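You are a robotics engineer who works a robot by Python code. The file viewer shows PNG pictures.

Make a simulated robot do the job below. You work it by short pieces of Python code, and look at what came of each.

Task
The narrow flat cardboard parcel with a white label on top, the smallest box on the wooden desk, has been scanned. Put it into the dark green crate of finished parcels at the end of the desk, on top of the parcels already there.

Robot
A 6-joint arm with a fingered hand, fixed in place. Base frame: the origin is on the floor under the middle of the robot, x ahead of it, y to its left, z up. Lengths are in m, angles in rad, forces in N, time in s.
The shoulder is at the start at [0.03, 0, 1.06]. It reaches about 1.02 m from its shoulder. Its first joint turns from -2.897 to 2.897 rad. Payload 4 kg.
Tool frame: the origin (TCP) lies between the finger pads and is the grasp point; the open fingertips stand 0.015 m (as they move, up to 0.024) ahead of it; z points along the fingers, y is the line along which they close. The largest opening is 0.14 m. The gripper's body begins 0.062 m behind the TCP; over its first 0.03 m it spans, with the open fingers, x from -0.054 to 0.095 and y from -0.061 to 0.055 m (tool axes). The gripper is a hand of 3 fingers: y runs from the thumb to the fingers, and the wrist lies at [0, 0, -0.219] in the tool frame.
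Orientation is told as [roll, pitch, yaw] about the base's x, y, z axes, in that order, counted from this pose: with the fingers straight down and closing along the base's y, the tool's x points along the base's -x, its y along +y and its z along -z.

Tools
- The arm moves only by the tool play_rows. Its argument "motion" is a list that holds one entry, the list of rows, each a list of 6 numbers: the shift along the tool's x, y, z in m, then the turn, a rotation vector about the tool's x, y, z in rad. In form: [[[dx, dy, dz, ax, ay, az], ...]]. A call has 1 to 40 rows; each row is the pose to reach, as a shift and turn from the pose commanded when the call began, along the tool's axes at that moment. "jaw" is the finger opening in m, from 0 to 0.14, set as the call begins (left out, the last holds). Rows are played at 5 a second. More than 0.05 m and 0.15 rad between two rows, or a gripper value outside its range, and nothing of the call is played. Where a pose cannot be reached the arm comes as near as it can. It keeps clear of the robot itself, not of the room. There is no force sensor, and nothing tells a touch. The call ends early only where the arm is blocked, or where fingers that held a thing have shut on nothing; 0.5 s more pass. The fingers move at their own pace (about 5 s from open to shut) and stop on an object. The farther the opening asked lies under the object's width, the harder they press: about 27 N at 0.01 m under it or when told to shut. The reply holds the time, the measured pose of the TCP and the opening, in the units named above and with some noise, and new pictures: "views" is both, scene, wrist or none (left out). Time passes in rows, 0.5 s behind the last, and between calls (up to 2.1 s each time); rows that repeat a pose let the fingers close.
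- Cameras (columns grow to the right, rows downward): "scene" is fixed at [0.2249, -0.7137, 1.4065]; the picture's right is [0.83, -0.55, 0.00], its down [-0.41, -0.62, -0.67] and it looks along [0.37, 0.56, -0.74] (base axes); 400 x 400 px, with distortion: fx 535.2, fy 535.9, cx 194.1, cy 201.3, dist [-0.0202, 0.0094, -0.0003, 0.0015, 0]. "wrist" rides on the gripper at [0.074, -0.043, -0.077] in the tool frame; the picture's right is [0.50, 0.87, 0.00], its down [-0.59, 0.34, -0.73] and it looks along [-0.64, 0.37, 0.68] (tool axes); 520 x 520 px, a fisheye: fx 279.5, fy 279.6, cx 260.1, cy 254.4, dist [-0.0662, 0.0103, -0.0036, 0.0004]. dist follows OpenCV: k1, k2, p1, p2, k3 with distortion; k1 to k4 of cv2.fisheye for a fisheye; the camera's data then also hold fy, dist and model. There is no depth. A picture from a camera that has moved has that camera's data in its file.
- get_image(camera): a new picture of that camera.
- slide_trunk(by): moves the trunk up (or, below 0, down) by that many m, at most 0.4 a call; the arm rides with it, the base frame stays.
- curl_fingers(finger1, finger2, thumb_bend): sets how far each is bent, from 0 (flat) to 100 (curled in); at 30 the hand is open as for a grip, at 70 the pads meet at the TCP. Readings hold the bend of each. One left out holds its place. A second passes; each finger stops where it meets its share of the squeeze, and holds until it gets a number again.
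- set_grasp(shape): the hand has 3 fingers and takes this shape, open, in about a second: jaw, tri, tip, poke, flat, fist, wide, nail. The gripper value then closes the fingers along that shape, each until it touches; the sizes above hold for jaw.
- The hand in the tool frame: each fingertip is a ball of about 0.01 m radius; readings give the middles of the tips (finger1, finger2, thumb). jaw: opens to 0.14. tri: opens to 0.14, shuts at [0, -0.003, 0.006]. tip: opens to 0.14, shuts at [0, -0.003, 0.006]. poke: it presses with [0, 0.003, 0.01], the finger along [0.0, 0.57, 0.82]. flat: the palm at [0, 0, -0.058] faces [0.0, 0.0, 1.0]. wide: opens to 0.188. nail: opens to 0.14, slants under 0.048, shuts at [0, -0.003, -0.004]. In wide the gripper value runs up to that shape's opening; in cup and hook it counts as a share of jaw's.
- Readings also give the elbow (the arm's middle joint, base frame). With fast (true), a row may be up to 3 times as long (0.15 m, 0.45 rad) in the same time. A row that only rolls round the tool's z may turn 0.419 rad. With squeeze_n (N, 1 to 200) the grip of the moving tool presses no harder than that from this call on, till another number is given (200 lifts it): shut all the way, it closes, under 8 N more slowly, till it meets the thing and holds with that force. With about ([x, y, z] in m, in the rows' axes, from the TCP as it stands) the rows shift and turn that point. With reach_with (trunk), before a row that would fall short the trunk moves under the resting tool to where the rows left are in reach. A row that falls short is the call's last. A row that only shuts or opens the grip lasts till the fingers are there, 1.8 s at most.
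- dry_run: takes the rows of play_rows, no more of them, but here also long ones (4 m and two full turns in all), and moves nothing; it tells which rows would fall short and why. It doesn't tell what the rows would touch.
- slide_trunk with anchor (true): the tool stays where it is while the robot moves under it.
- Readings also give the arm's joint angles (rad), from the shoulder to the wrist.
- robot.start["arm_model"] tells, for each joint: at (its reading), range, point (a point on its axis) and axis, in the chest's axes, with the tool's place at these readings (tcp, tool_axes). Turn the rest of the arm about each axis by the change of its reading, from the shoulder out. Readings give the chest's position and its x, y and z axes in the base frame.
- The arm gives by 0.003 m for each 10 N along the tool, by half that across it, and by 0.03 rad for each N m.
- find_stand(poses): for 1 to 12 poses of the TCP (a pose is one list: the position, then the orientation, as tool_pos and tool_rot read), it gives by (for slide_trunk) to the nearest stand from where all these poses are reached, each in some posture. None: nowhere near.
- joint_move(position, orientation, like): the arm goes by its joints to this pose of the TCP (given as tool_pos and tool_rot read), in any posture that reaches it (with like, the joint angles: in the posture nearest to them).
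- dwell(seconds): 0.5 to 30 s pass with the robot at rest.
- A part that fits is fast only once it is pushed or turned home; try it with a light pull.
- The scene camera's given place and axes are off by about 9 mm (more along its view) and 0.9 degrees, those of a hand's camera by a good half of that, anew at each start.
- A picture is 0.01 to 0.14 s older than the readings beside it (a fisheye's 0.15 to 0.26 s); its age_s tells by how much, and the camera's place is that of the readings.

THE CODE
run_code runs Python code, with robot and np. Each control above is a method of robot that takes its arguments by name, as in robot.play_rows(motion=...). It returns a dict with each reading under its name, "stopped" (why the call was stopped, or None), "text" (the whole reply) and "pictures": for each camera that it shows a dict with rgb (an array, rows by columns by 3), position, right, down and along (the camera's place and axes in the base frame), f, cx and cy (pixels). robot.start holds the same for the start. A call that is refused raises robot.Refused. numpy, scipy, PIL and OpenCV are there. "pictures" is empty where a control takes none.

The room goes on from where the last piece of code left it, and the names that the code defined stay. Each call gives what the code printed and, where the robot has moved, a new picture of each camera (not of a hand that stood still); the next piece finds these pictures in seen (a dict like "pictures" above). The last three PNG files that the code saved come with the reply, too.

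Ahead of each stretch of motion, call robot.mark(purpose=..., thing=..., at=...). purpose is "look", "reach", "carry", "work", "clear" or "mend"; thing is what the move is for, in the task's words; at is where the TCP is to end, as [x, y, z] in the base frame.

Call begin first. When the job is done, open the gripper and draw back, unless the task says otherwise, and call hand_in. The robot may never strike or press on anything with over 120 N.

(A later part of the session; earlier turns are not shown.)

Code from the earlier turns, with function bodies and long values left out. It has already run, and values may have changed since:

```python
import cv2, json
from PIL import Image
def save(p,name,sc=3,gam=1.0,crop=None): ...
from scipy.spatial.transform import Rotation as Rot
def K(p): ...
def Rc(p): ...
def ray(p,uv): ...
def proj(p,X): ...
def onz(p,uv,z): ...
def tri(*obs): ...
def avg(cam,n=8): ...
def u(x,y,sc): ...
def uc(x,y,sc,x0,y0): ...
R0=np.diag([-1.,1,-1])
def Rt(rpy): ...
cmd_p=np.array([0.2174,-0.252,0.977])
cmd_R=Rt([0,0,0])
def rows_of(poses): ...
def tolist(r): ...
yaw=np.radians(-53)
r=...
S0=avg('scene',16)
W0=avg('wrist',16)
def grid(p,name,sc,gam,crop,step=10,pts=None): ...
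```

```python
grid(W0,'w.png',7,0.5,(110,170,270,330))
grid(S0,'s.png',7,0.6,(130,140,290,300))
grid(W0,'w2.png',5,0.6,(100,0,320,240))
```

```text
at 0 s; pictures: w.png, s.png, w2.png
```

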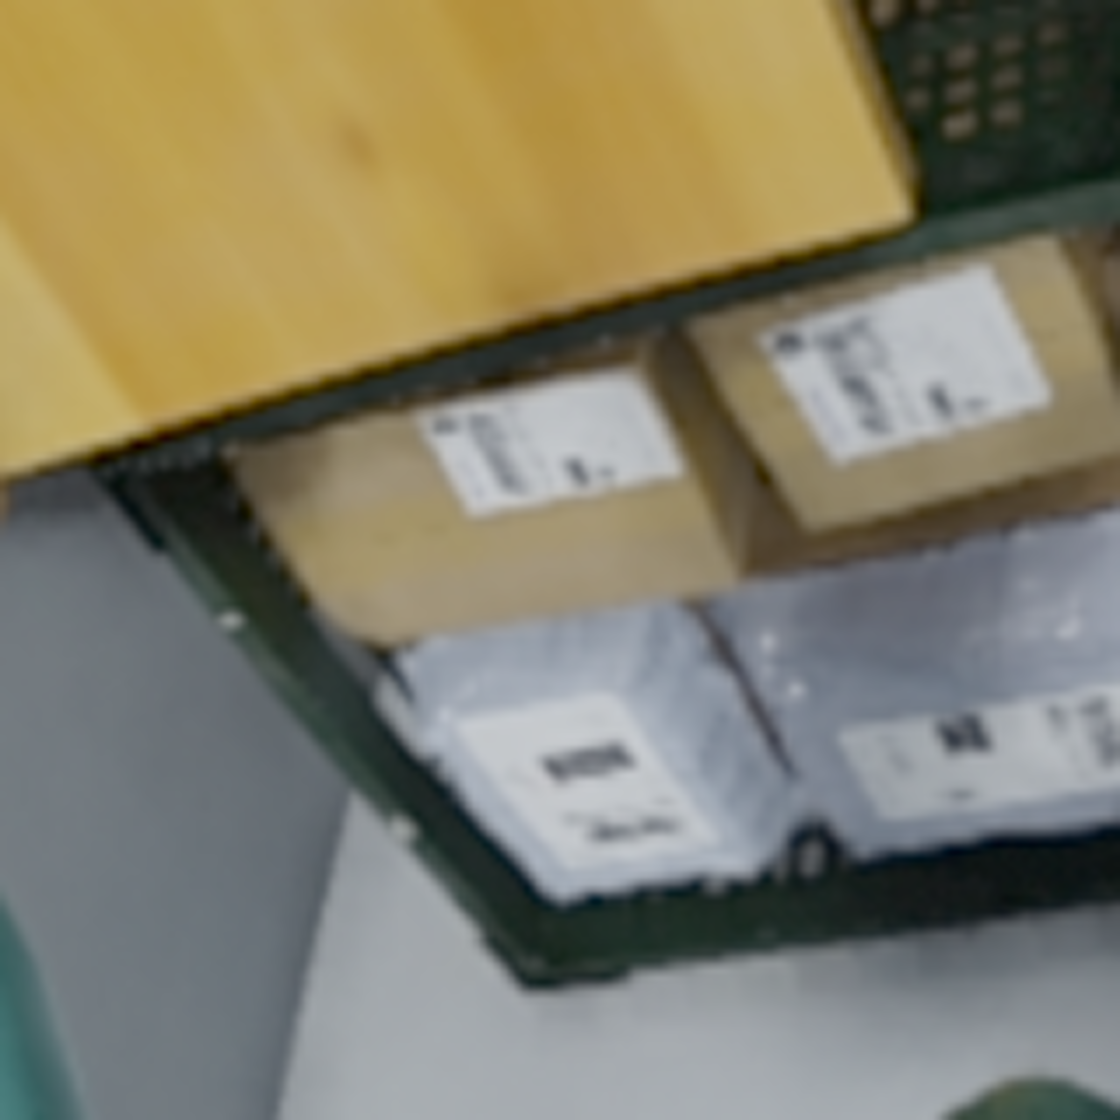

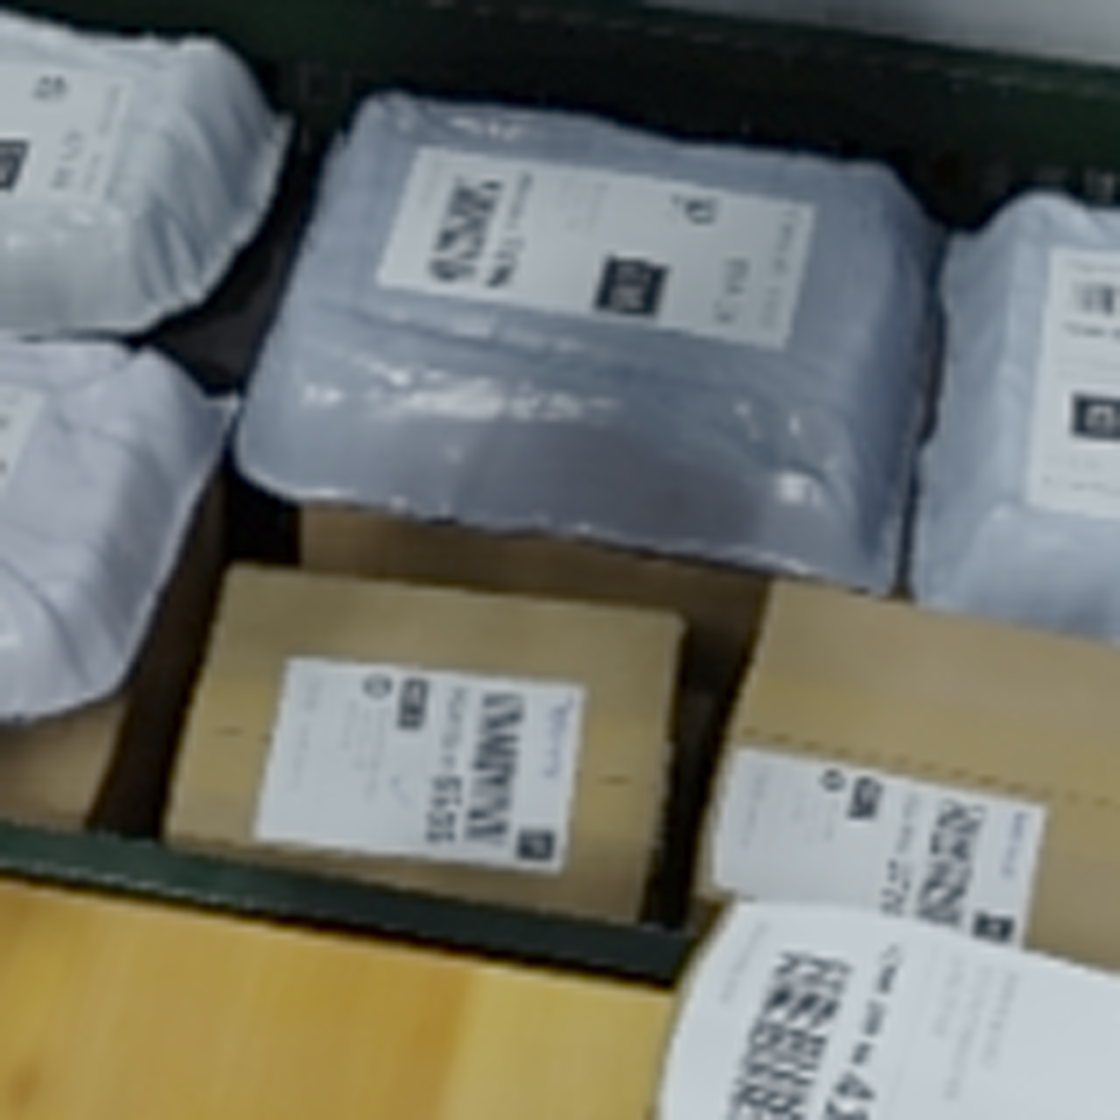

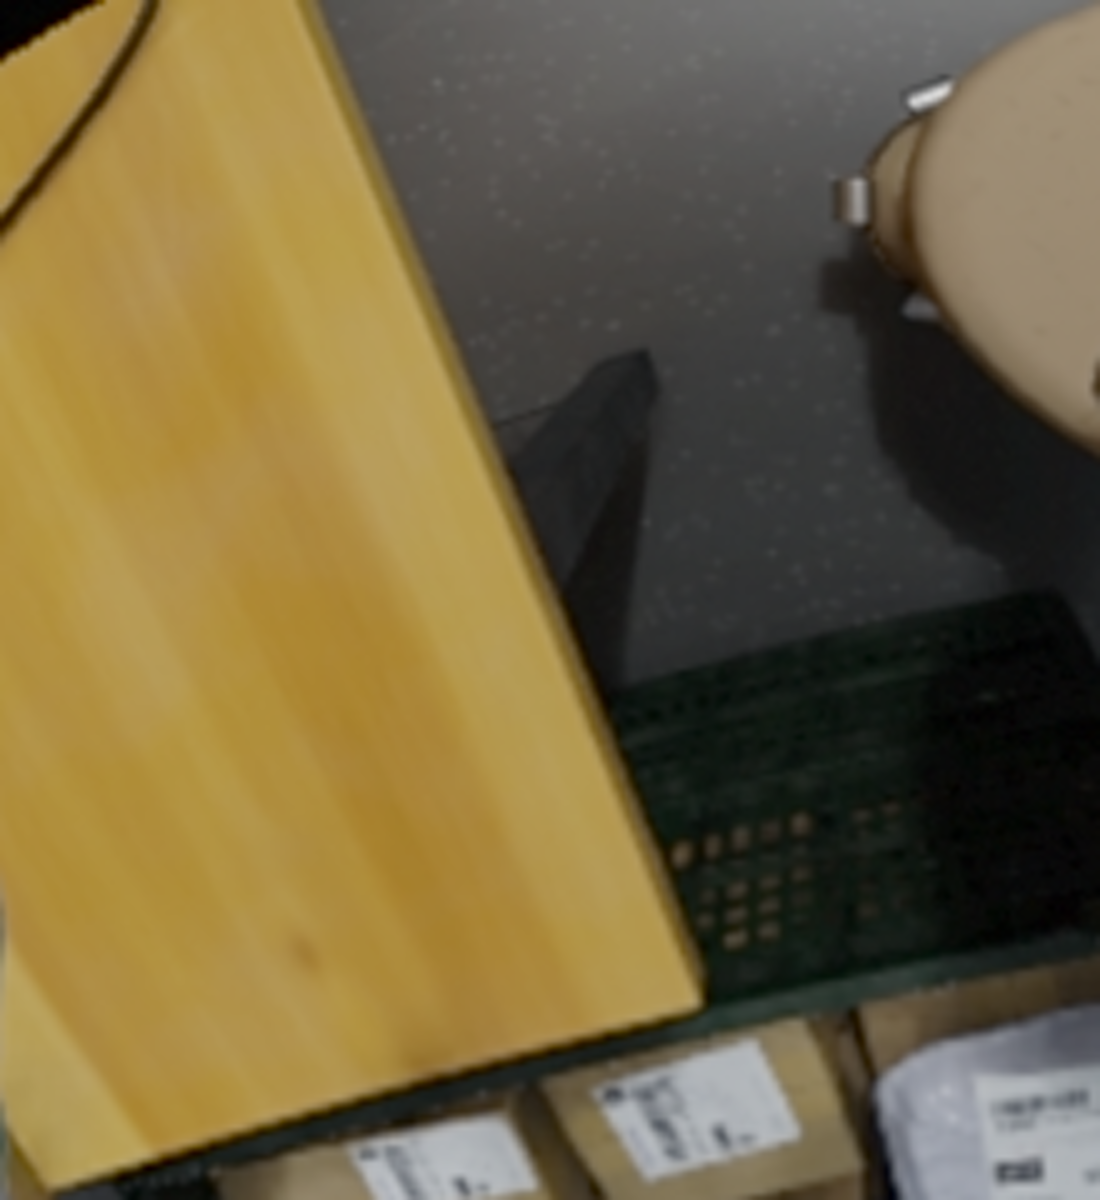

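```python
from scipy.optimize import least_squares
A_=lambda x,y:uc(x,y,6,0,110); B_=lambda x,y:uc(x,y,6,200,120); C_=lambda x,y:uc(x,y,7,130,140); D_=lambda x,y:uc(x,y,7,200,240)
a_=lambda x,y:uc(x,y,6,220,100); b_=lambda x,y:uc(x,y,7,110,170); c_=lambda x,y:uc(x,y,5,100,0); d_=lambda x,y:uc(x,y,5,0,120)
views={'S':S0,'W0':W0}
obs={
'deskc':{'S':A_(492,881),'W0':b_(912,220)},
'knot':{'S':A_(798,1112),'W0':b_(358,146)},
'rim_nl':{'S':A_(262,822),'W0':a_(757,500)},
'rim_fl':{'S':A_(628,79),'W0':a_(790,1114)},
'rim_fr':{'S':B_(870,210),'W0':b_(524,992)},
'spot1':{'S':B_(845,479),'W0':b_(402,827)},
'spot2':{'S':B_(836,809),'W0':b_(230,620)},
'm1':{'S':C_(289,658),'W0':b_(1052,404)},
'm2':{'S':C_(585,686),'W0':b_(838,466)},
'm3':{'S':C_(560,872),'W0':b_(758,336)},
'm4':{'S':C_(254,838),'W0':b_(988,262)},
'mq':{'S':C_(536,846),'W0':b_(790,344)},
'mb':{'S':C_(413,704),'W0':b_(941,403)},
'm_fl':{'S':C_(228,562),'W0':a_(316,803)},
'm_fr':{'S':C_(686,613),'W0':b_(810,533)},
'r1':{'S':C_(737,748),'W0':b_(686,474)},
'r2':{'S':C_(1047,805),'W0':b_(472,519)},
'rb':{'S':C_(865,800),'W0':b_(576,472)},
'rq':{'S':C_(993,930),'W0':b_(446,426)},
'bigb':{'S':C_(631,286),'W0':b_(963,735)},
'big1':{'S':C_(786,347),'W0':b_(836,734)},
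'big2':{'S':C_(378,284),'W0':a_(320,1001)},
'rbagb':{'S':B_(557,483),'W0':b_(588,763)},
'nlb':{'S':A_(742,585),'W0':a_(503,805)},
'nlq':{'S':A_(650,543),'W0':a_(594,810)},
'nl1':{'S':A_(546,682),'W0':a_(616,679)},
'nl2':{'S':A_(724,731),'W0':a_(449,692)},
'flb':{'S':A_(781,320),'W0':a_(591,995)},
}
lines={'floor':[('S',A_(2,650)),('S',A_(315,703)),('W0',a_(775,576)),('W0',a_(1135,518))],
'deskend':[('S',A_(492,881)),('S',C_(660,991)),('S',B_(1195,1140)),('W0',b_(912,220)),('W0',b_(150,436)),('W0',d_(105,752))],
'deskside':[('S',A_(492,881)),('S',u(70,1198,3)),('W0',b_(912,220)),('W0',c_(300,2))]}
groups={'desk':['deskc','knot'],'rim':['rim_nl','rim_fl','rim_fr','spot1','spot2'],'mid':['m1','m2','m3','m4','mq','mb','m_fl','m_fr'],'right':['r1','r2','rb','rq']}
def corr(p,d):
    q=dict(p);R=Rc(p);U,_,Vt=np.linalg.svd(R);R=U@Vt
    q['position']=np.array(p['position'])+R@d[:3];R=R@Rot.from_rotvec(d[3:]).as_matrix()
    q['right'],q['down'],q['along']=R.T;return q
def BA(verbose=True):
    names=list(obs)
    X0=np.array([tri(*[(views[v],uv) for v,uv in obs[n].items()])[0] for n in names])
    def cams(x): return {v:corr(p,x[:6] if v.startswith('S') else x[6:12]) for v,p in views.items()}
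    def res(x):
        V=cams(x);X=dict(zip(names,x[12:].reshape(-1,3)));r=[]
        r+=list(x[:3]/[.005,.005,.008])+list(x[3:6]/.009)+list(x[6:9]/[.003,.003,.004])+list(x[9:12]/.005)
        for v in V:
            ns=[n for n in names if v in obs[n]]
            if ns: r+=list(((proj(V[v],[X[n] for n in ns])-np.array([obs[n][v] for n in ns]))/.4).ravel())
        for g,ns in groups.items():
            z=np.array([X[n][2] for n in ns]);r+=list((z-z.mean())/.002)
        zd=X['deskc'][2]
        ang={}
        for l,os_ in lines.items():
            P=np.array([onz(V[v],uv,0 if l=='floor' else zd)[:2] for v,uv in os_]);P=P-P.mean(0)
            a0=np.array([1,1.] if l=='deskside' else [1,-1.])/2**.5;n0=np.array([-a0[1],a0[0]])
            s_=P@a0;t_=P@n0;k=(s_@t_)/(s_@s_);ang[l]=k
            r+=list((t_-k*s_)/(.004 if l=='floor' else .0012))
        r.append((ang['deskend']-ang['deskside'])/.004)
        return np.array(r)
    sol=least_squares(res,np.r_[np.zeros(12),X0.ravel()],loss='soft_l1',f_scale=1.5,x_scale=.01)
    C=np.linalg.inv(sol.jac.T@sol.jac);sd=np.sqrt(np.diag(C))
    X=dict(zip(names,sol.x[12:].reshape(-1,3)));V=cams(sol.x)
    if verbose:
        print('cost',sol.cost,'cam',sol.x[:12],sd[:12])
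        for i,n in enumerate(names): print(n,X[n],sd[12+3*i:15+3*i],[round(float(np.linalg.norm(proj(V[v],X[n])[0]-uv)),1) for v,uv in obs[n].items()])
    return sol.x[:12],V,X
dc,V,X=BA()
print(np.linalg.norm(X['rim_fl']-X['rim_fr']),np.linalg.norm(X['rim_fl']-X['rim_nl']))
```

```text
cost 16.8647716546693 cam [-0.0039 -0.0054 -0.0038  0.0036 -0.0042 -0.0051 -0.0016 -0.0012  0.0015
  0.0047  0.0009  0.0035] [0.0052 0.0037 0.0077 0.0045 0.005  0.0045 0.0032 0.0029 0.004  0.0046
 0.0043 0.0042]
deskc [ 0.3449 -0.2096  0.7548] [0.0046 0.0044 0.0067] [0.3, 0.2]
knot [ 0.3772 -0.3124  0.756 ] [0.0049 0.0037 0.0066] [0.1, 0.1]
rim_nl [0.3338 0.0489 0.5072] [0.0055 0.009  0.0117] [0.4, 0.4]
rim_fl [0.6286 0.3467 0.5074] [0.0104 0.0145 0.0119] [0.1, 0.1]
rim_fr [ 1.0723 -0.0939  0.5088] [0.0176 0.0081 0.0119] [0.3, 0.5]
spot1 [ 0.959  -0.1978  0.5071] [0.0151 0.0065 0.0117] [0.1, 0.3]
spot2 [ 0.846  -0.3121  0.5081] [0.0129 0.0052 0.0115] [0.1, 0.1]
m1 [ 0.6037 -0.0291  0.4492] [0.0092 0.0078 0.0123] [0.2, 0.3]
m2 [ 0.6793 -0.0912  0.4485] [0.0103 0.0071 0.0122] [0.4, 0.5]
m3 [ 0.6298 -0.1499  0.4495] [0.0094 0.0062 0.0122] [0.2, 0.3]
m4 [ 0.5554 -0.0858  0.4483] [0.0083 0.0069 0.0122] [0.3, 0.5]
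mq [ 0.6292 -0.1366  0.4484] [0.0094 0.0064 0.0122] [0.1, 0.1]
mb [ 0.6272 -0.0682  0.4489] [0.0095 0.0073 0.0122] [0.1, 0.1]
m_fl [0.6074 0.016  0.4494] [0.0093 0.0085 0.0123] [0.3, 0.4]
m_fr [ 0.7249 -0.0838  0.4475] [0.0111 0.0073 0.0123] [0.2, 0.3]
r1 [ 0.6937 -0.1533  0.4727] [0.0103 0.0063 0.0118] [0.4, 0.5]
r2 [ 0.7605 -0.226   0.4748] [0.0114 0.0057 0.0117] [0.3, 0.6]
rb [ 0.714  -0.1937  0.4744] [0.0106 0.0059 0.0117] [0.1, 0.1]
rq [ 0.7172 -0.2529  0.4734] [0.0106 0.0053 0.0117] [0.2, 0.2]
bigb [0.776  0.0226 0.4834] [0.0123 0.009  0.0123] [0.1, 0.1]
big1 [ 0.804  -0.03    0.4835] [0.0126 0.0083 0.0122] [0.1, 0.1]
big2 [0.7067 0.078  0.476 ] [0.0113 0.0099 0.0126] [0.0, 0.0]
rbagb [ 0.8787 -0.1271  0.489 ] [0.0138 0.0071 0.0121] [0.2, 0.2]
nlb [0.5376 0.0731 0.4846] [0.0085 0.0097 0.0124] [0.1, 0.1]
nlq [0.5178 0.1126 0.4845] [0.0084 0.0106 0.0127] [0.1, 0.1]
nl1 [0.4545 0.0774 0.4762] [0.0074 0.01   0.0128] [0.0, 0.1]
nl2 [0.499  0.0163 0.4789] [0.0078 0.0086 0.0123] [0.3, 0.4]
flb [0.6193 0.191  0.4897] [0.0102 0.0121 0.0128] [0.0, 0.1]
0.6253657460080475 0.41898642618082577
at 0 s; pictures: none, as the robot has not moved
```

```python
from scipy.spatial.transform import Slerp
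from scipy.interpolate import CubicSpline
zd=X['deskc'][2]
P=np.array([onz(V['S'],D_(*q),zd+0.038) for q in [(150,452),(828,660),(893,342)]])
pc=(P[0]+P[2])/2;print(P,pc)
def path(pts,R1,n,ease=True):
    # Bezier curve from the commanded pose through control points
    C=np.array([cmd_p,*pts],float);m=len(C)-1
    from math import comb
    t=np.linspace(0,1,400);B=sum(comb(m,i)*(t**i*(1-t)**(m-i))[:,None]*C[i] for i in range(m+1))
    L=np.r_[0,np.cumsum(np.linalg.norm(np.diff(B,axis=0),axis=1))]+t*1e-9;L/=L[-1]
    tt=np.arange(1,n+1)/n;a=.28
    s=np.where(tt<a,tt**2/(2*a*(1-a)),np.where(tt>1-a,1-(1-tt)**2/(2*a*(1-a)),(tt-a/2)/(1-a))) if ease else tt
    sl=Slerp([0,1],Rot.from_matrix([cmd_R,R1]))
    return [(np.array([np.interp(q,L,B[:,k]) for k in range(3)]),sl(min(q,1)).as_matrix()) for q in s]
def play(poses,**kw):
    global cmd_p,cmd_R
    r=robot.play_rows(motion=[tolist(rows_of(poses))],**kw)
    cmd_p,cmd_R=np.array(poses[-1][0],float),poses[-1][1]
    print(r['text']);return r
Rg=Rt([0,0,yaw])
pre=pc+0.02*Rg[:,1];pre[2]=0.885
ps=path([[0.42,-0.37,0.96],pre],Rg,13)
print(robot.dry_run(motion=[tolist(rows_of(ps))])['text'])
robot.mark(purpose='reach',thing='narrow flat cardboard parcel',at=[float(x) for x in pre])
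r=play(ps)
W1=avg('wrist',8);S1=avg('scene',4)
save(W1,'w.png',2,0.7)
```

```text
[[ 0.4604 -0.4119  0.7928]
 [ 0.539  -0.5157  0.7928]
 [ 0.5961 -0.471   0.7928]] [ 0.5283 -0.4414  0.7928]
every row is in reach
fingertips at the last pose, as now bent (base frame): [[0.534, -0.349, 0.879], [0.618, -0.461, 0.879], [0.48, -0.477, 0.879]]
clock: 3.2
tool_pos: [0.5447, -0.4297, 0.8862]
tool_rot: [0.0, 0.002, -0.921]
width: 0.1399
shape: jaw
bend: [30.0, 30.0, 30.0]
fingertips: [[0.0697, 0.04, 0.0057], [-0.0702, 0.0397, 0.0061], [-0.0001, -0.0804, 0.0066]]
joint angles: [0.695, 0.906, 0.0, 2.136, 0.0, 1.573, -1.344]
elbow: [0.2535, -0.1814, 1.2848]
joints allow a turn about the tool's z of: [4.363, -1.571]
trunk travel left (down, up): [-0.06, 0.53]
chest position: [0.0005, -0.0003, 1.0601]
chest axes: [[1.0, 0.0, -0.0002], [0.0, 1.0, 0.0001], [0.0002, -0.0001, 1.0]]
at 3 s; pictures: scene, wrist, w.png
```

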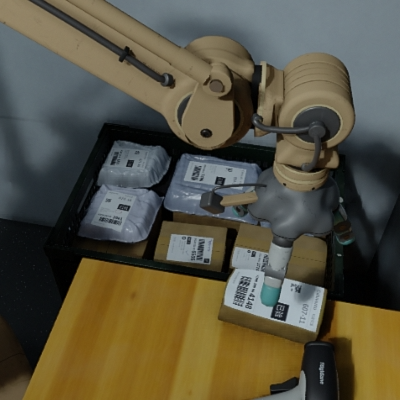

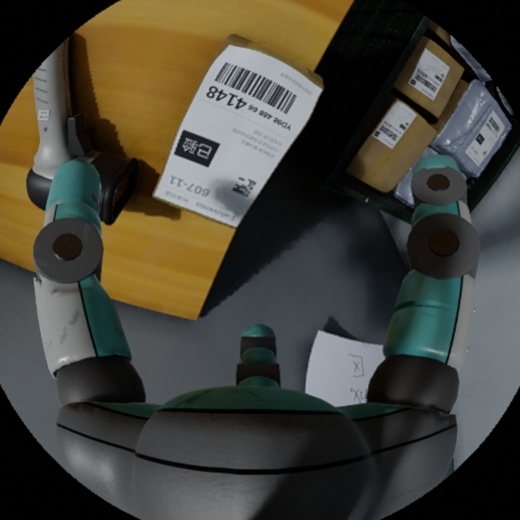

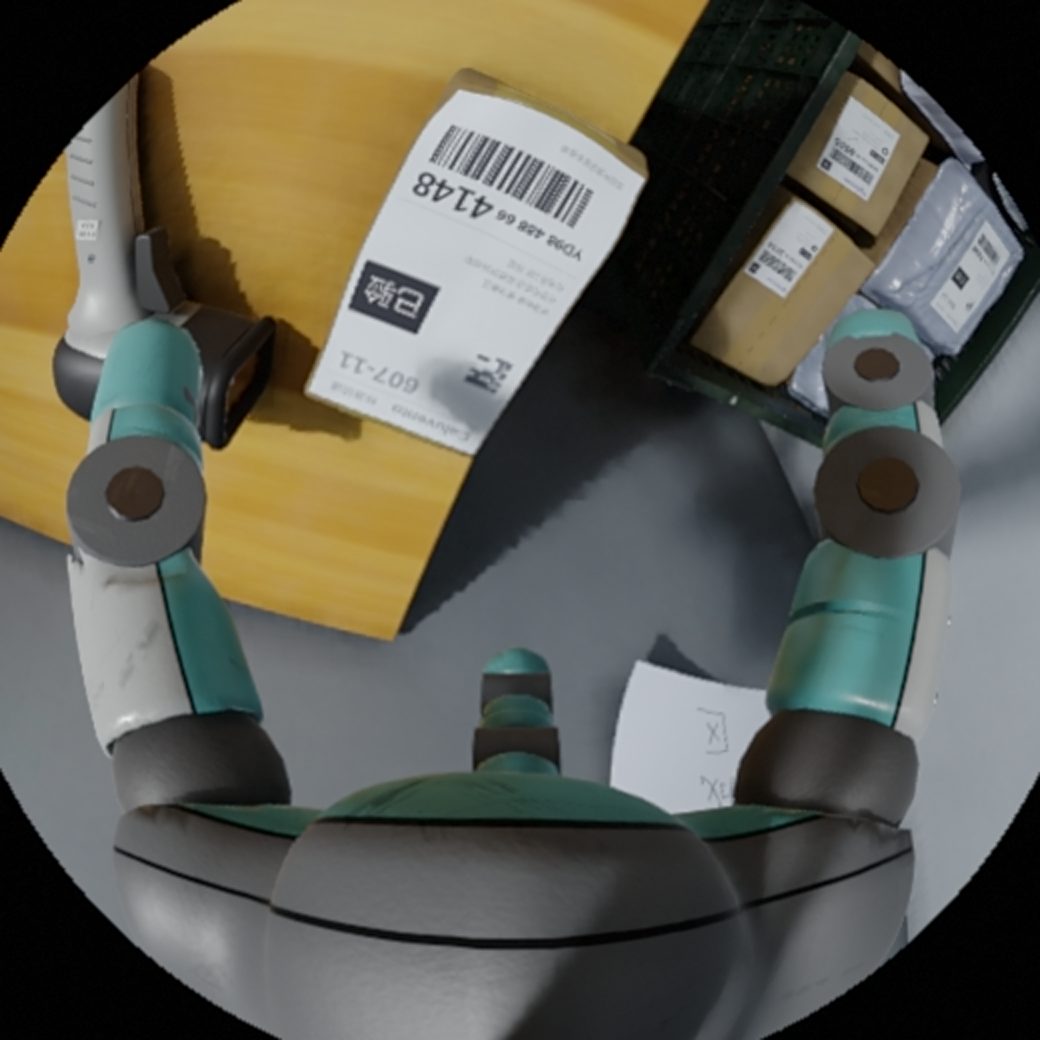

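```python
W1=avg('wrist',16);S1=avg('scene',8)
print({k:v for k,v in W1.items() if k!='rgb'})
print(cmd_p)
g=robot.get_image(camera='wrist');print(g.keys(),g['text'])
grid(W1,'w.png',5,0.8,(110,20,340,250))
grid(W1,'w2.png',6,0.6,(320,20,520,220))
grid(S1,'s.png',6,0.7,(190,160,370,350))
```

```text
{'position': array([ 0.466 , -0.3942,  0.9631]), 'right': array([ 0.3866,  0.9222, -0.0008]), 'down': array([ 0.6264, -0.262 ,  0.7342]), 'along': array([ 0.6769, -0.2843, -0.6789]), 'f': 279.5, 'cx': 260.1, 'cy': 254.4, 'fy': 279.6, 'dist': array([-0.0662,  0.0103, -0.0036,  0.0004]), 'model': 'fisheye', 'age_s': 0.164}
[ 0.5442 -0.4294  0.885 ]
dict_keys(['stopped', 'text', 'taken', 'pictures']) taken
at 3 s; pictures: w.png, w2.png, s.png
```

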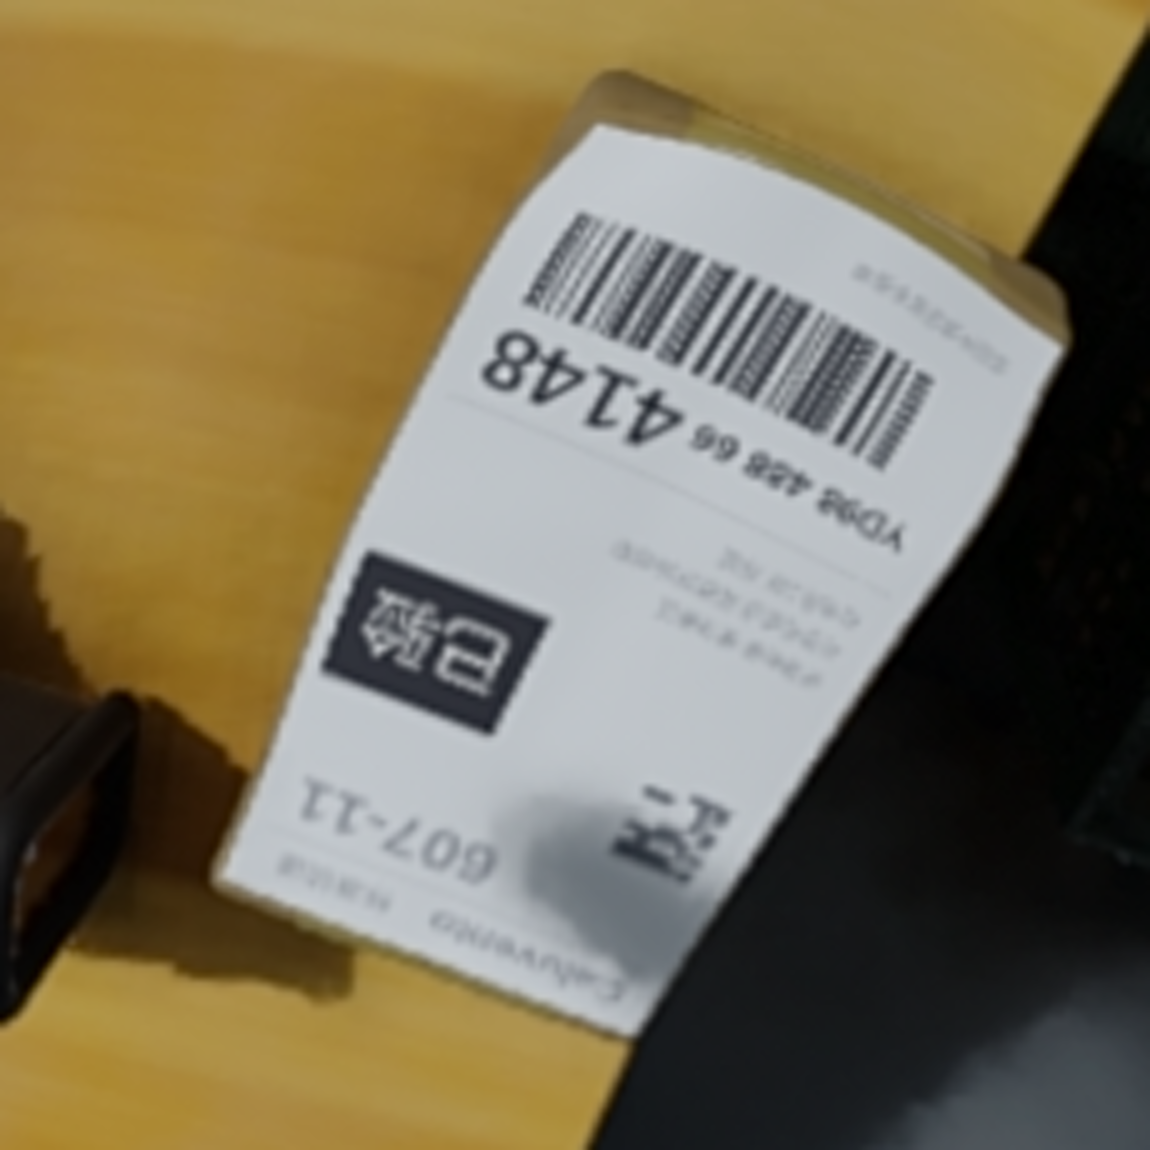

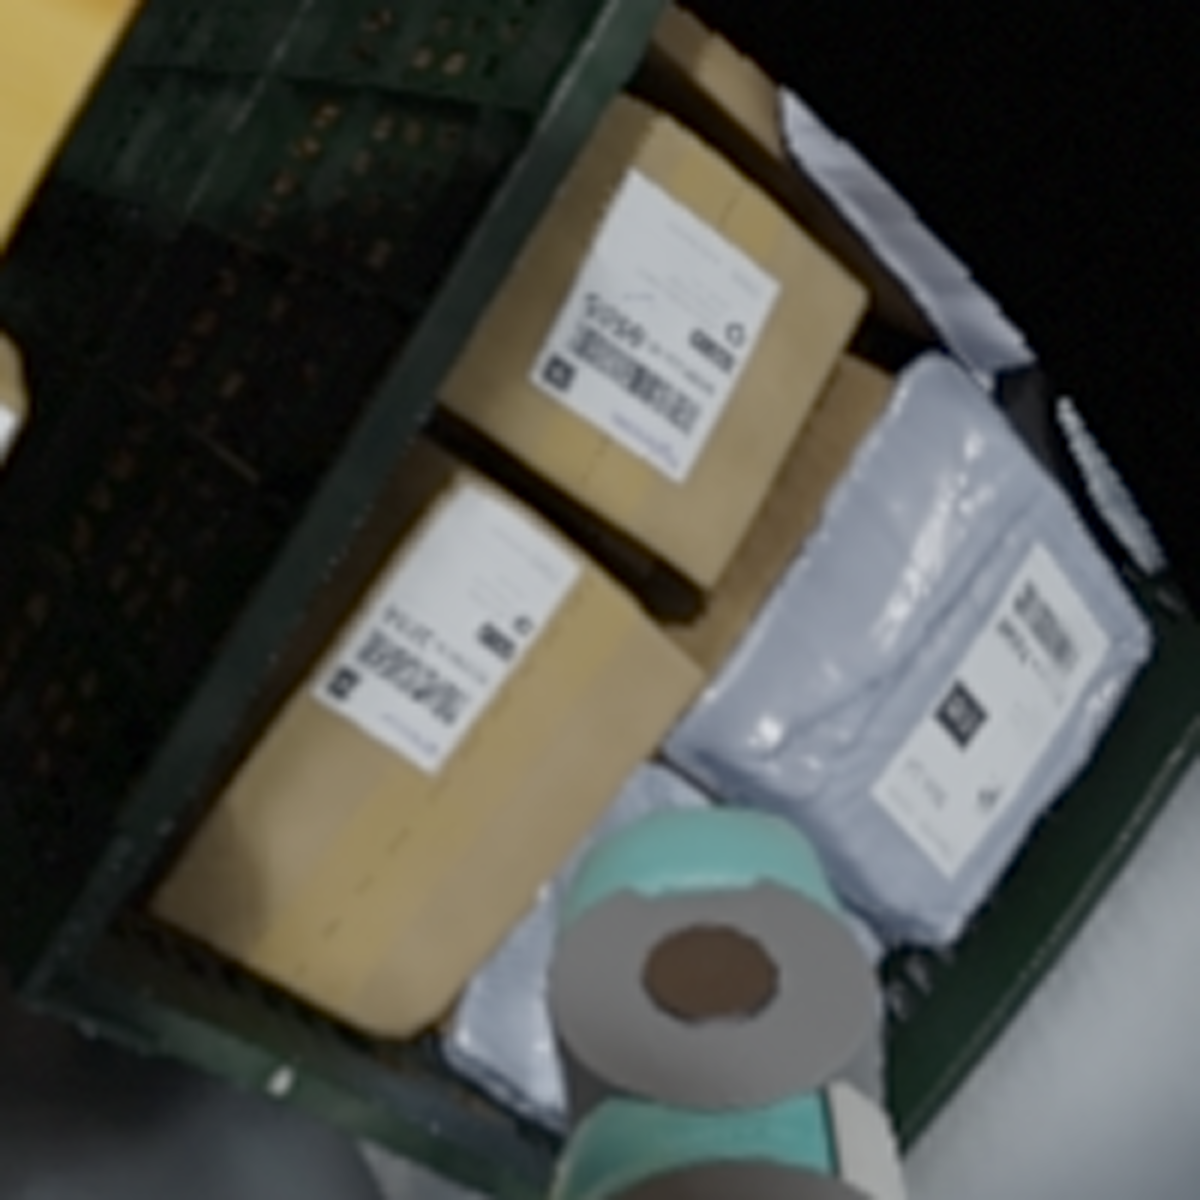

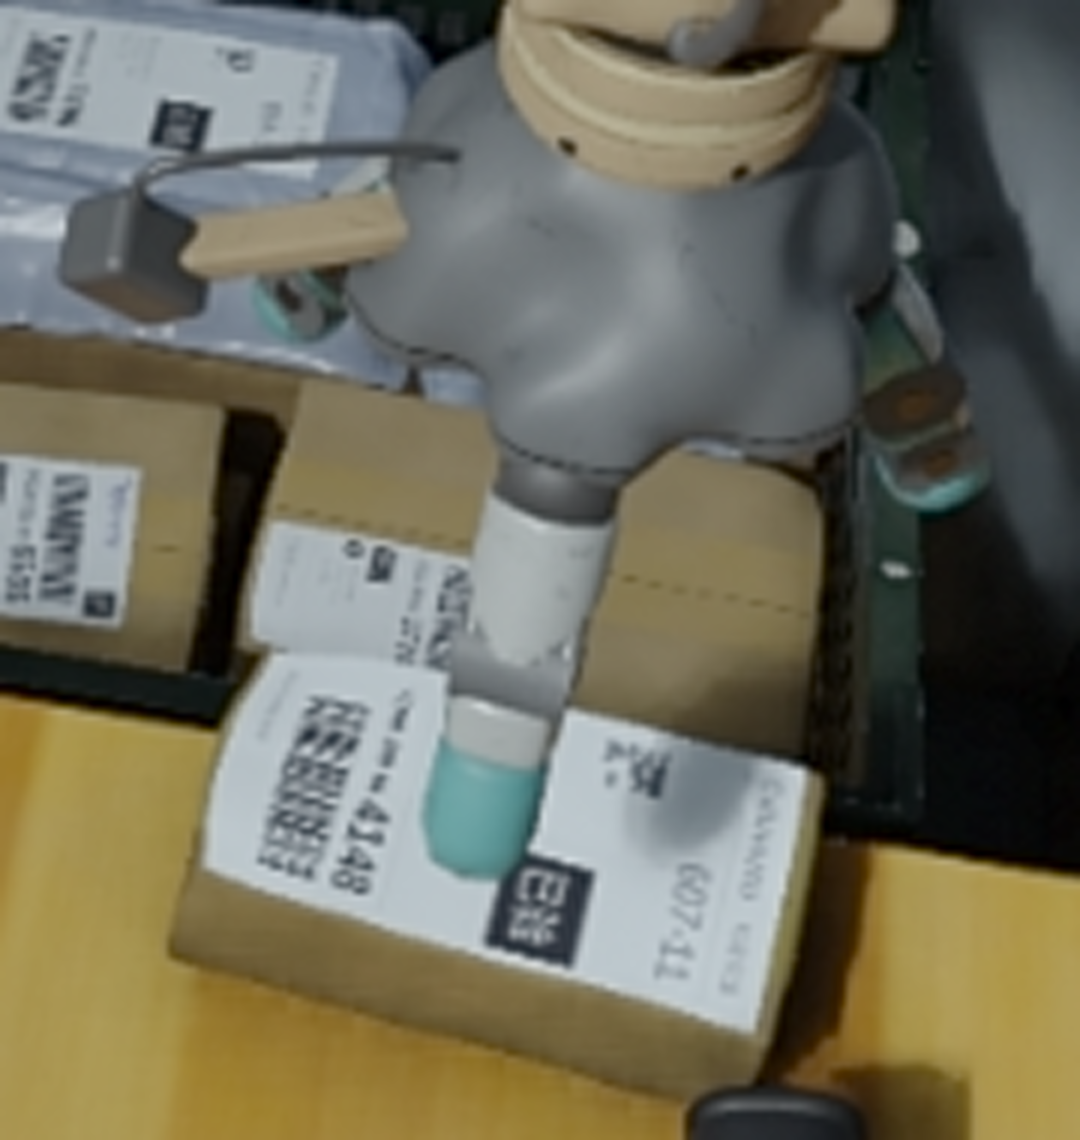

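```python
e_=lambda x,y:uc(x,y,5,110,20); f_=lambda x,y:uc(x,y,6,320,20)
views['W1']=W1
for n,q in {'m1':(779,285),'m2':(680,484),'m3':(530,381),'m4':(634,167),'mq':(558,375),'mb':(712,350),'m_fl':(870,297),'m_fr':(710,588),'r1':(585,561),'r2':(434,775),'rb':(496,641),'rq':(343,685),'bigb':(960,714),'big1':(870,790),'big2':(1037,541),'spot2':(281,1080)}.items(): obs[n]['W1']=f_(*q)
obs.update({
'pk1':{'S':D_(527,432),'W1':e_(552,616)},
'pk2':{'S':D_(624,456),'W1':e_(493,737)},
'pk3':{'S':D_(596,570),'W1':e_(320,671)},
'pk4':{'S':D_(494,542),'W1':e_(366,549)},
'pl_nr':{'S':D_(808,645),'W1':e_(226,880)},
'pl_fr':{'S':D_(872,338),'W1':e_(634,1037)},
'pl_nl':{'S':D_(167,451),'W1':e_(598,124)},
'pl_fl':{'S':D_(243,203),'W1':e_(1064,347)},
'p8':{'S':D_(340,468),'W1':e_(510,362)},
'pdot':{'S':D_(643,351),'W1':e_(658,796)},
'pb_nl':{'S':D_(128,555),'W1':e_(606,66)},
'deskfar':{'W0':d_(105,752),'W1':u(396,640,2)},
})
groups['desk'].append('deskfar')
lines['deskend']+=[('W1',e_(1148,25)),('W1',e_(1025,252)),('W1',e_(590,1145)),('W1',u(396,640,2))]
dc,V,X=BA()
print(np.linalg.norm(X['rim_fl']-X['rim_fr']),np.linalg.norm(X['rim_fl']-X['rim_nl']))
tp=np.array(r['tool_pos']);tR=Rt(r['tool_rot'])
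for n in X:
    if n[0]=='p':print(n,cmd_R.T@(X[n]-tp))
tips=tp+np.array(r['fingertips'])@tR.T
grid(S1,'s.png',6,0.7,(190,160,370,350),pts=proj(V['S'],tips))
grid(W1,'w.png',2,0.7,(0,0,520,520),pts=proj(V['W1'],tips))
```

```text
cost 29.530013603137707 cam [-0.0026 -0.0052 -0.0075  0.0044 -0.0041 -0.0037 -0.0021 -0.0014  0.0019
  0.0041  0.0029  0.0056] [0.0017 0.0032 0.004  0.0022 0.0035 0.0036 0.0029 0.0026 0.0031 0.0018
 0.0036 0.0034]
deskc [ 0.3454 -0.2091  0.7542] [0.0026 0.0036 0.0045] [0.3, 0.3]
knot [ 0.3781 -0.312   0.7544] [0.0024 0.0029 0.0046] [0.1, 0.1]
rim_nl [0.3351 0.0533 0.5027] [0.0037 0.0059 0.0063] [0.3, 0.4]
rim_fl [0.6329 0.3541 0.5028] [0.0064 0.0089 0.0064] [0.1, 0.1]
rim_fr [ 1.0798 -0.0912  0.5038] [0.0087 0.0063 0.0064] [0.3, 0.5]
spot1 [ 0.9653 -0.1959  0.502 ] [0.0074 0.0052 0.0063] [0.1, 0.3]
spot2 [ 0.851  -0.3112  0.503 ] [0.0062 0.004  0.0063] [0.2, 0.1, 0.1]
m1 [ 0.6068 -0.0259  0.4442] [0.0047 0.0055 0.0065] [0.1, 0.4, 0.2]
m2 [ 0.6828 -0.0888  0.4433] [0.0051 0.0052 0.0066] [0.1, 0.7, 0.3]
m3 [ 0.6339 -0.1471  0.4441] [0.0046 0.0046 0.0065] [0.4, 0.2, 0.2]
m4 [ 0.5582 -0.0825  0.4436] [0.0042 0.0049 0.0065] [0.2, 0.5, 0.3]
mq [ 0.6333 -0.134   0.4429] [0.0047 0.0047 0.0065] [0.2, 0.1, 0.4]
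mb [ 0.6308 -0.0649  0.4439] [0.0048 0.0052 0.0065] [0.1, 0.1, 0.1]
m_fl [0.612  0.0207 0.4439] [0.005  0.0059 0.0066] [0.4, 0.5, 0.4]
m_fr [ 0.7281 -0.0812  0.4428] [0.0056 0.0053 0.0066] [0.5, 0.3, 0.4]
r1 [ 0.6963 -0.1509  0.4685] [0.0052 0.0048 0.0066] [0.7, 0.5, 0.5]
r2 [ 0.7647 -0.2244  0.4699] [0.0056 0.0044 0.0066] [0.2, 0.6, 0.1]
rb [ 0.7182 -0.1916  0.4694] [0.0053 0.0045 0.0065] [0.1, 0.1, 0.1]
rq [ 0.7217 -0.2516  0.4684] [0.0052 0.0041 0.0066] [0.3, 0.3, 0.3]
bigb [0.7807 0.0262 0.4787] [0.0064 0.0065 0.0067] [0.2, 0.1, 0.1]
big1 [ 0.8083 -0.0269  0.4789] [0.0066 0.0061 0.0068] [0.2, 0.2, 0.3]
big2 [0.7101 0.0815 0.4728] [0.0059 0.0067 0.0067] [0.1, 0.1, 0.2]
rbagb [ 0.8844 -0.1245  0.4838] [0.0071 0.0055 0.0068] [0.2, 0.2]
nlb [0.5401 0.0769 0.4809] [0.005  0.0066 0.0071] [0.1, 0.1]
nlq [0.5202 0.1166 0.4809] [0.005  0.0071 0.0072] [0.1, 0.1]
nl1 [0.4563 0.0811 0.4727] [0.0045 0.0067 0.0074] [0.0, 0.0]
nl2 [0.5011 0.0196 0.4752] [0.0045 0.0061 0.0071] [0.3, 0.3]
flb [0.6227 0.1959 0.4858] [0.006  0.008  0.0072] [0.0, 0.0]
pk1 [ 0.5243 -0.4486  0.7916] [0.0029 0.0022 0.0042] [0.5, 0.2]
pk2 [ 0.5365 -0.4638  0.7935] [0.003  0.0022 0.0041] [0.1, 0.1]
pk3 [ 0.516 -0.48   0.794] [0.0028 0.002  0.0041] [0.1, 0.1]
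pk4 [ 0.5033 -0.4649  0.7941] [0.0027 0.0021 0.0041] [0.2, 0.1]
pl_nr [ 0.5391 -0.5133  0.7936] [0.0029 0.002  0.0041] [0.3, 0.2]
pl_fr [ 0.5941 -0.47    0.7938] [0.0034 0.0023 0.0041] [0.0, 0.0]
pl_nl [ 0.4648 -0.4141  0.7915] [0.0025 0.0023 0.0042] [0.1, 0.1]
pl_fl [ 0.5135 -0.3737  0.7881] [0.003  0.0028 0.0046] [0.7, 0.2]
p8 [ 0.4889 -0.4365  0.7943] [0.0026 0.0022 0.0042] [0.0, 0.0]
pdot [ 0.555  -0.4474  0.7932] [0.0032 0.0023 0.0042] [0.1, 0.1]
pb_nl [ 0.4566 -0.4129  0.7584] [0.0024 0.0023 0.0044] [0.6, 0.3]
deskfar [ 0.7693 -0.6273  0.7531] [0.0064 0.0037 0.0049] [0.3, 0.2]
0.6309517216790482 0.4233093821266369
pk1 [-0.0028 -0.0276  0.0946]
pk2 [-0.0223 -0.0271  0.0927]
pk3 [-0.0229 -0.0532  0.0922]
pk4 [-0.0032 -0.0542  0.0921]
pl_nr [-0.0634 -0.0548  0.0926]
pl_fr [-0.0619  0.0152  0.0924]
pl_nl [ 0.0606 -0.0545  0.0947]
pl_fl [0.0635 0.0088 0.0981]
p8 [ 0.0282 -0.0486  0.0919]
pdot [-0.0204 -0.0024  0.093 ]
pb_nl [ 0.0664 -0.0602  0.1278]
at 3 s; pictures: s.png, w.png
```

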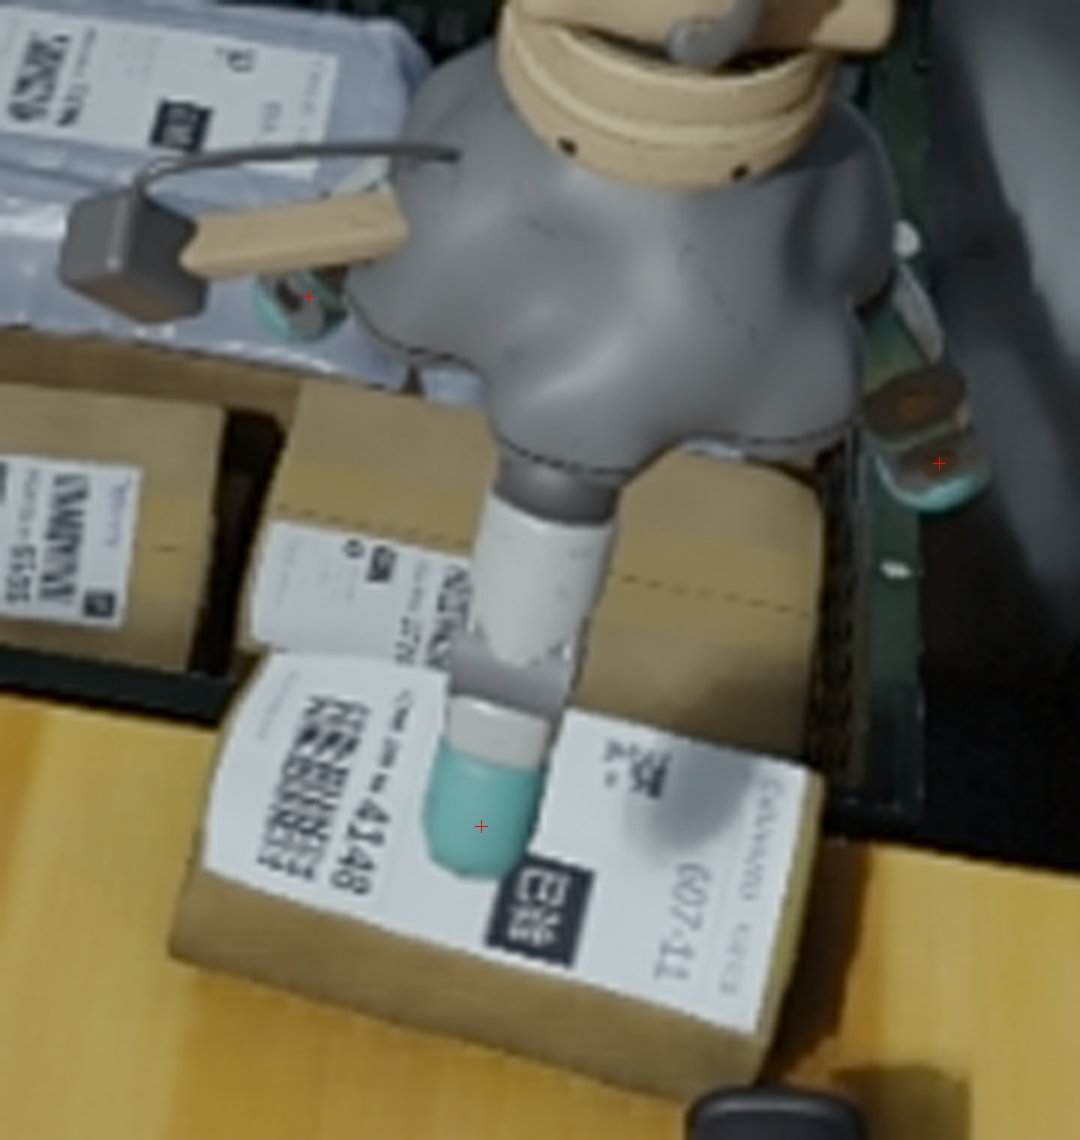

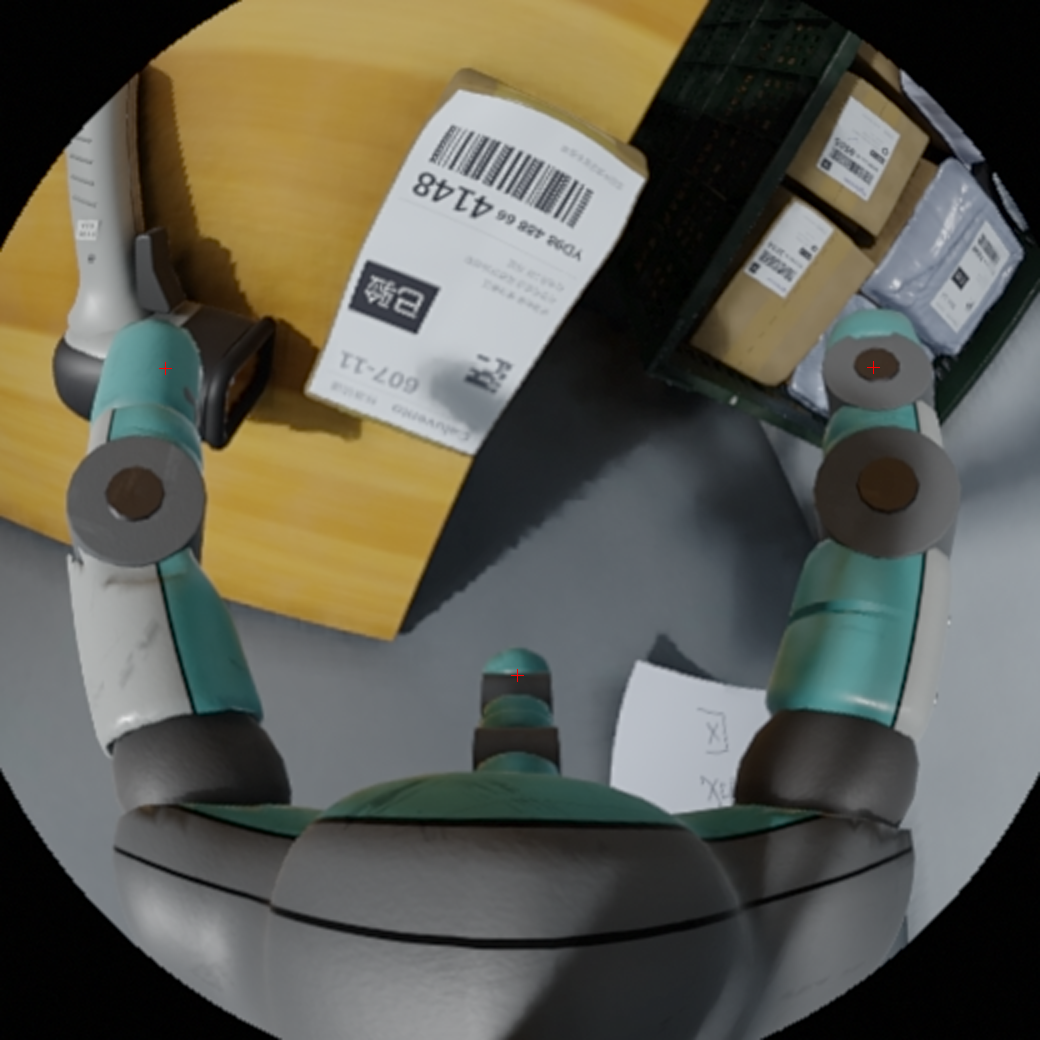

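```python
robot.mark(purpose='reach',thing='narrow flat cardboard parcel',at=[0.544,-0.430,0.795])
r1=r
r=robot.slide_trunk(by=-0.06);print(r['text'])
cmd_p=cmd_p+np.array([0,0,-0.06])
W2=avg('wrist',12);S2=avg('scene',8)
print(W2['position'])
grid(W2,'w.png',3,0.8,(100,0,460,340))
grid(S2,'s.png',6,0.7,(190,180,370,370))
```

```text
clock: 4.6
tool_pos: [0.5443, -0.429, 0.8277]
tool_rot: [0.0, 0.002, -0.919]
width: 0.1399
shape: jaw
bend: [30.0, 30.0, 30.0]
fingertips: [[0.0697, 0.04, 0.0057], [-0.0702, 0.0397, 0.0061], [-0.0001, -0.0804, 0.0066]]
joint angles: [0.696, 0.904, 0.0, 2.136, 0.0, 1.571, -1.346]
elbow: [0.2508, -0.1821, 1.2265]
trunk travel left (down, up): [0.0, 0.59]
chest position: [0.0001, -0.0007, 1.0011]
chest axes: [[1.0, 0.0, -0.0003], [0.0, 1.0, 0.0002], [0.0003, -0.0002, 1.0]]
[ 0.4659 -0.3961  0.9032]
at 5 s; pictures: scene, wrist, w.png, s.png
```

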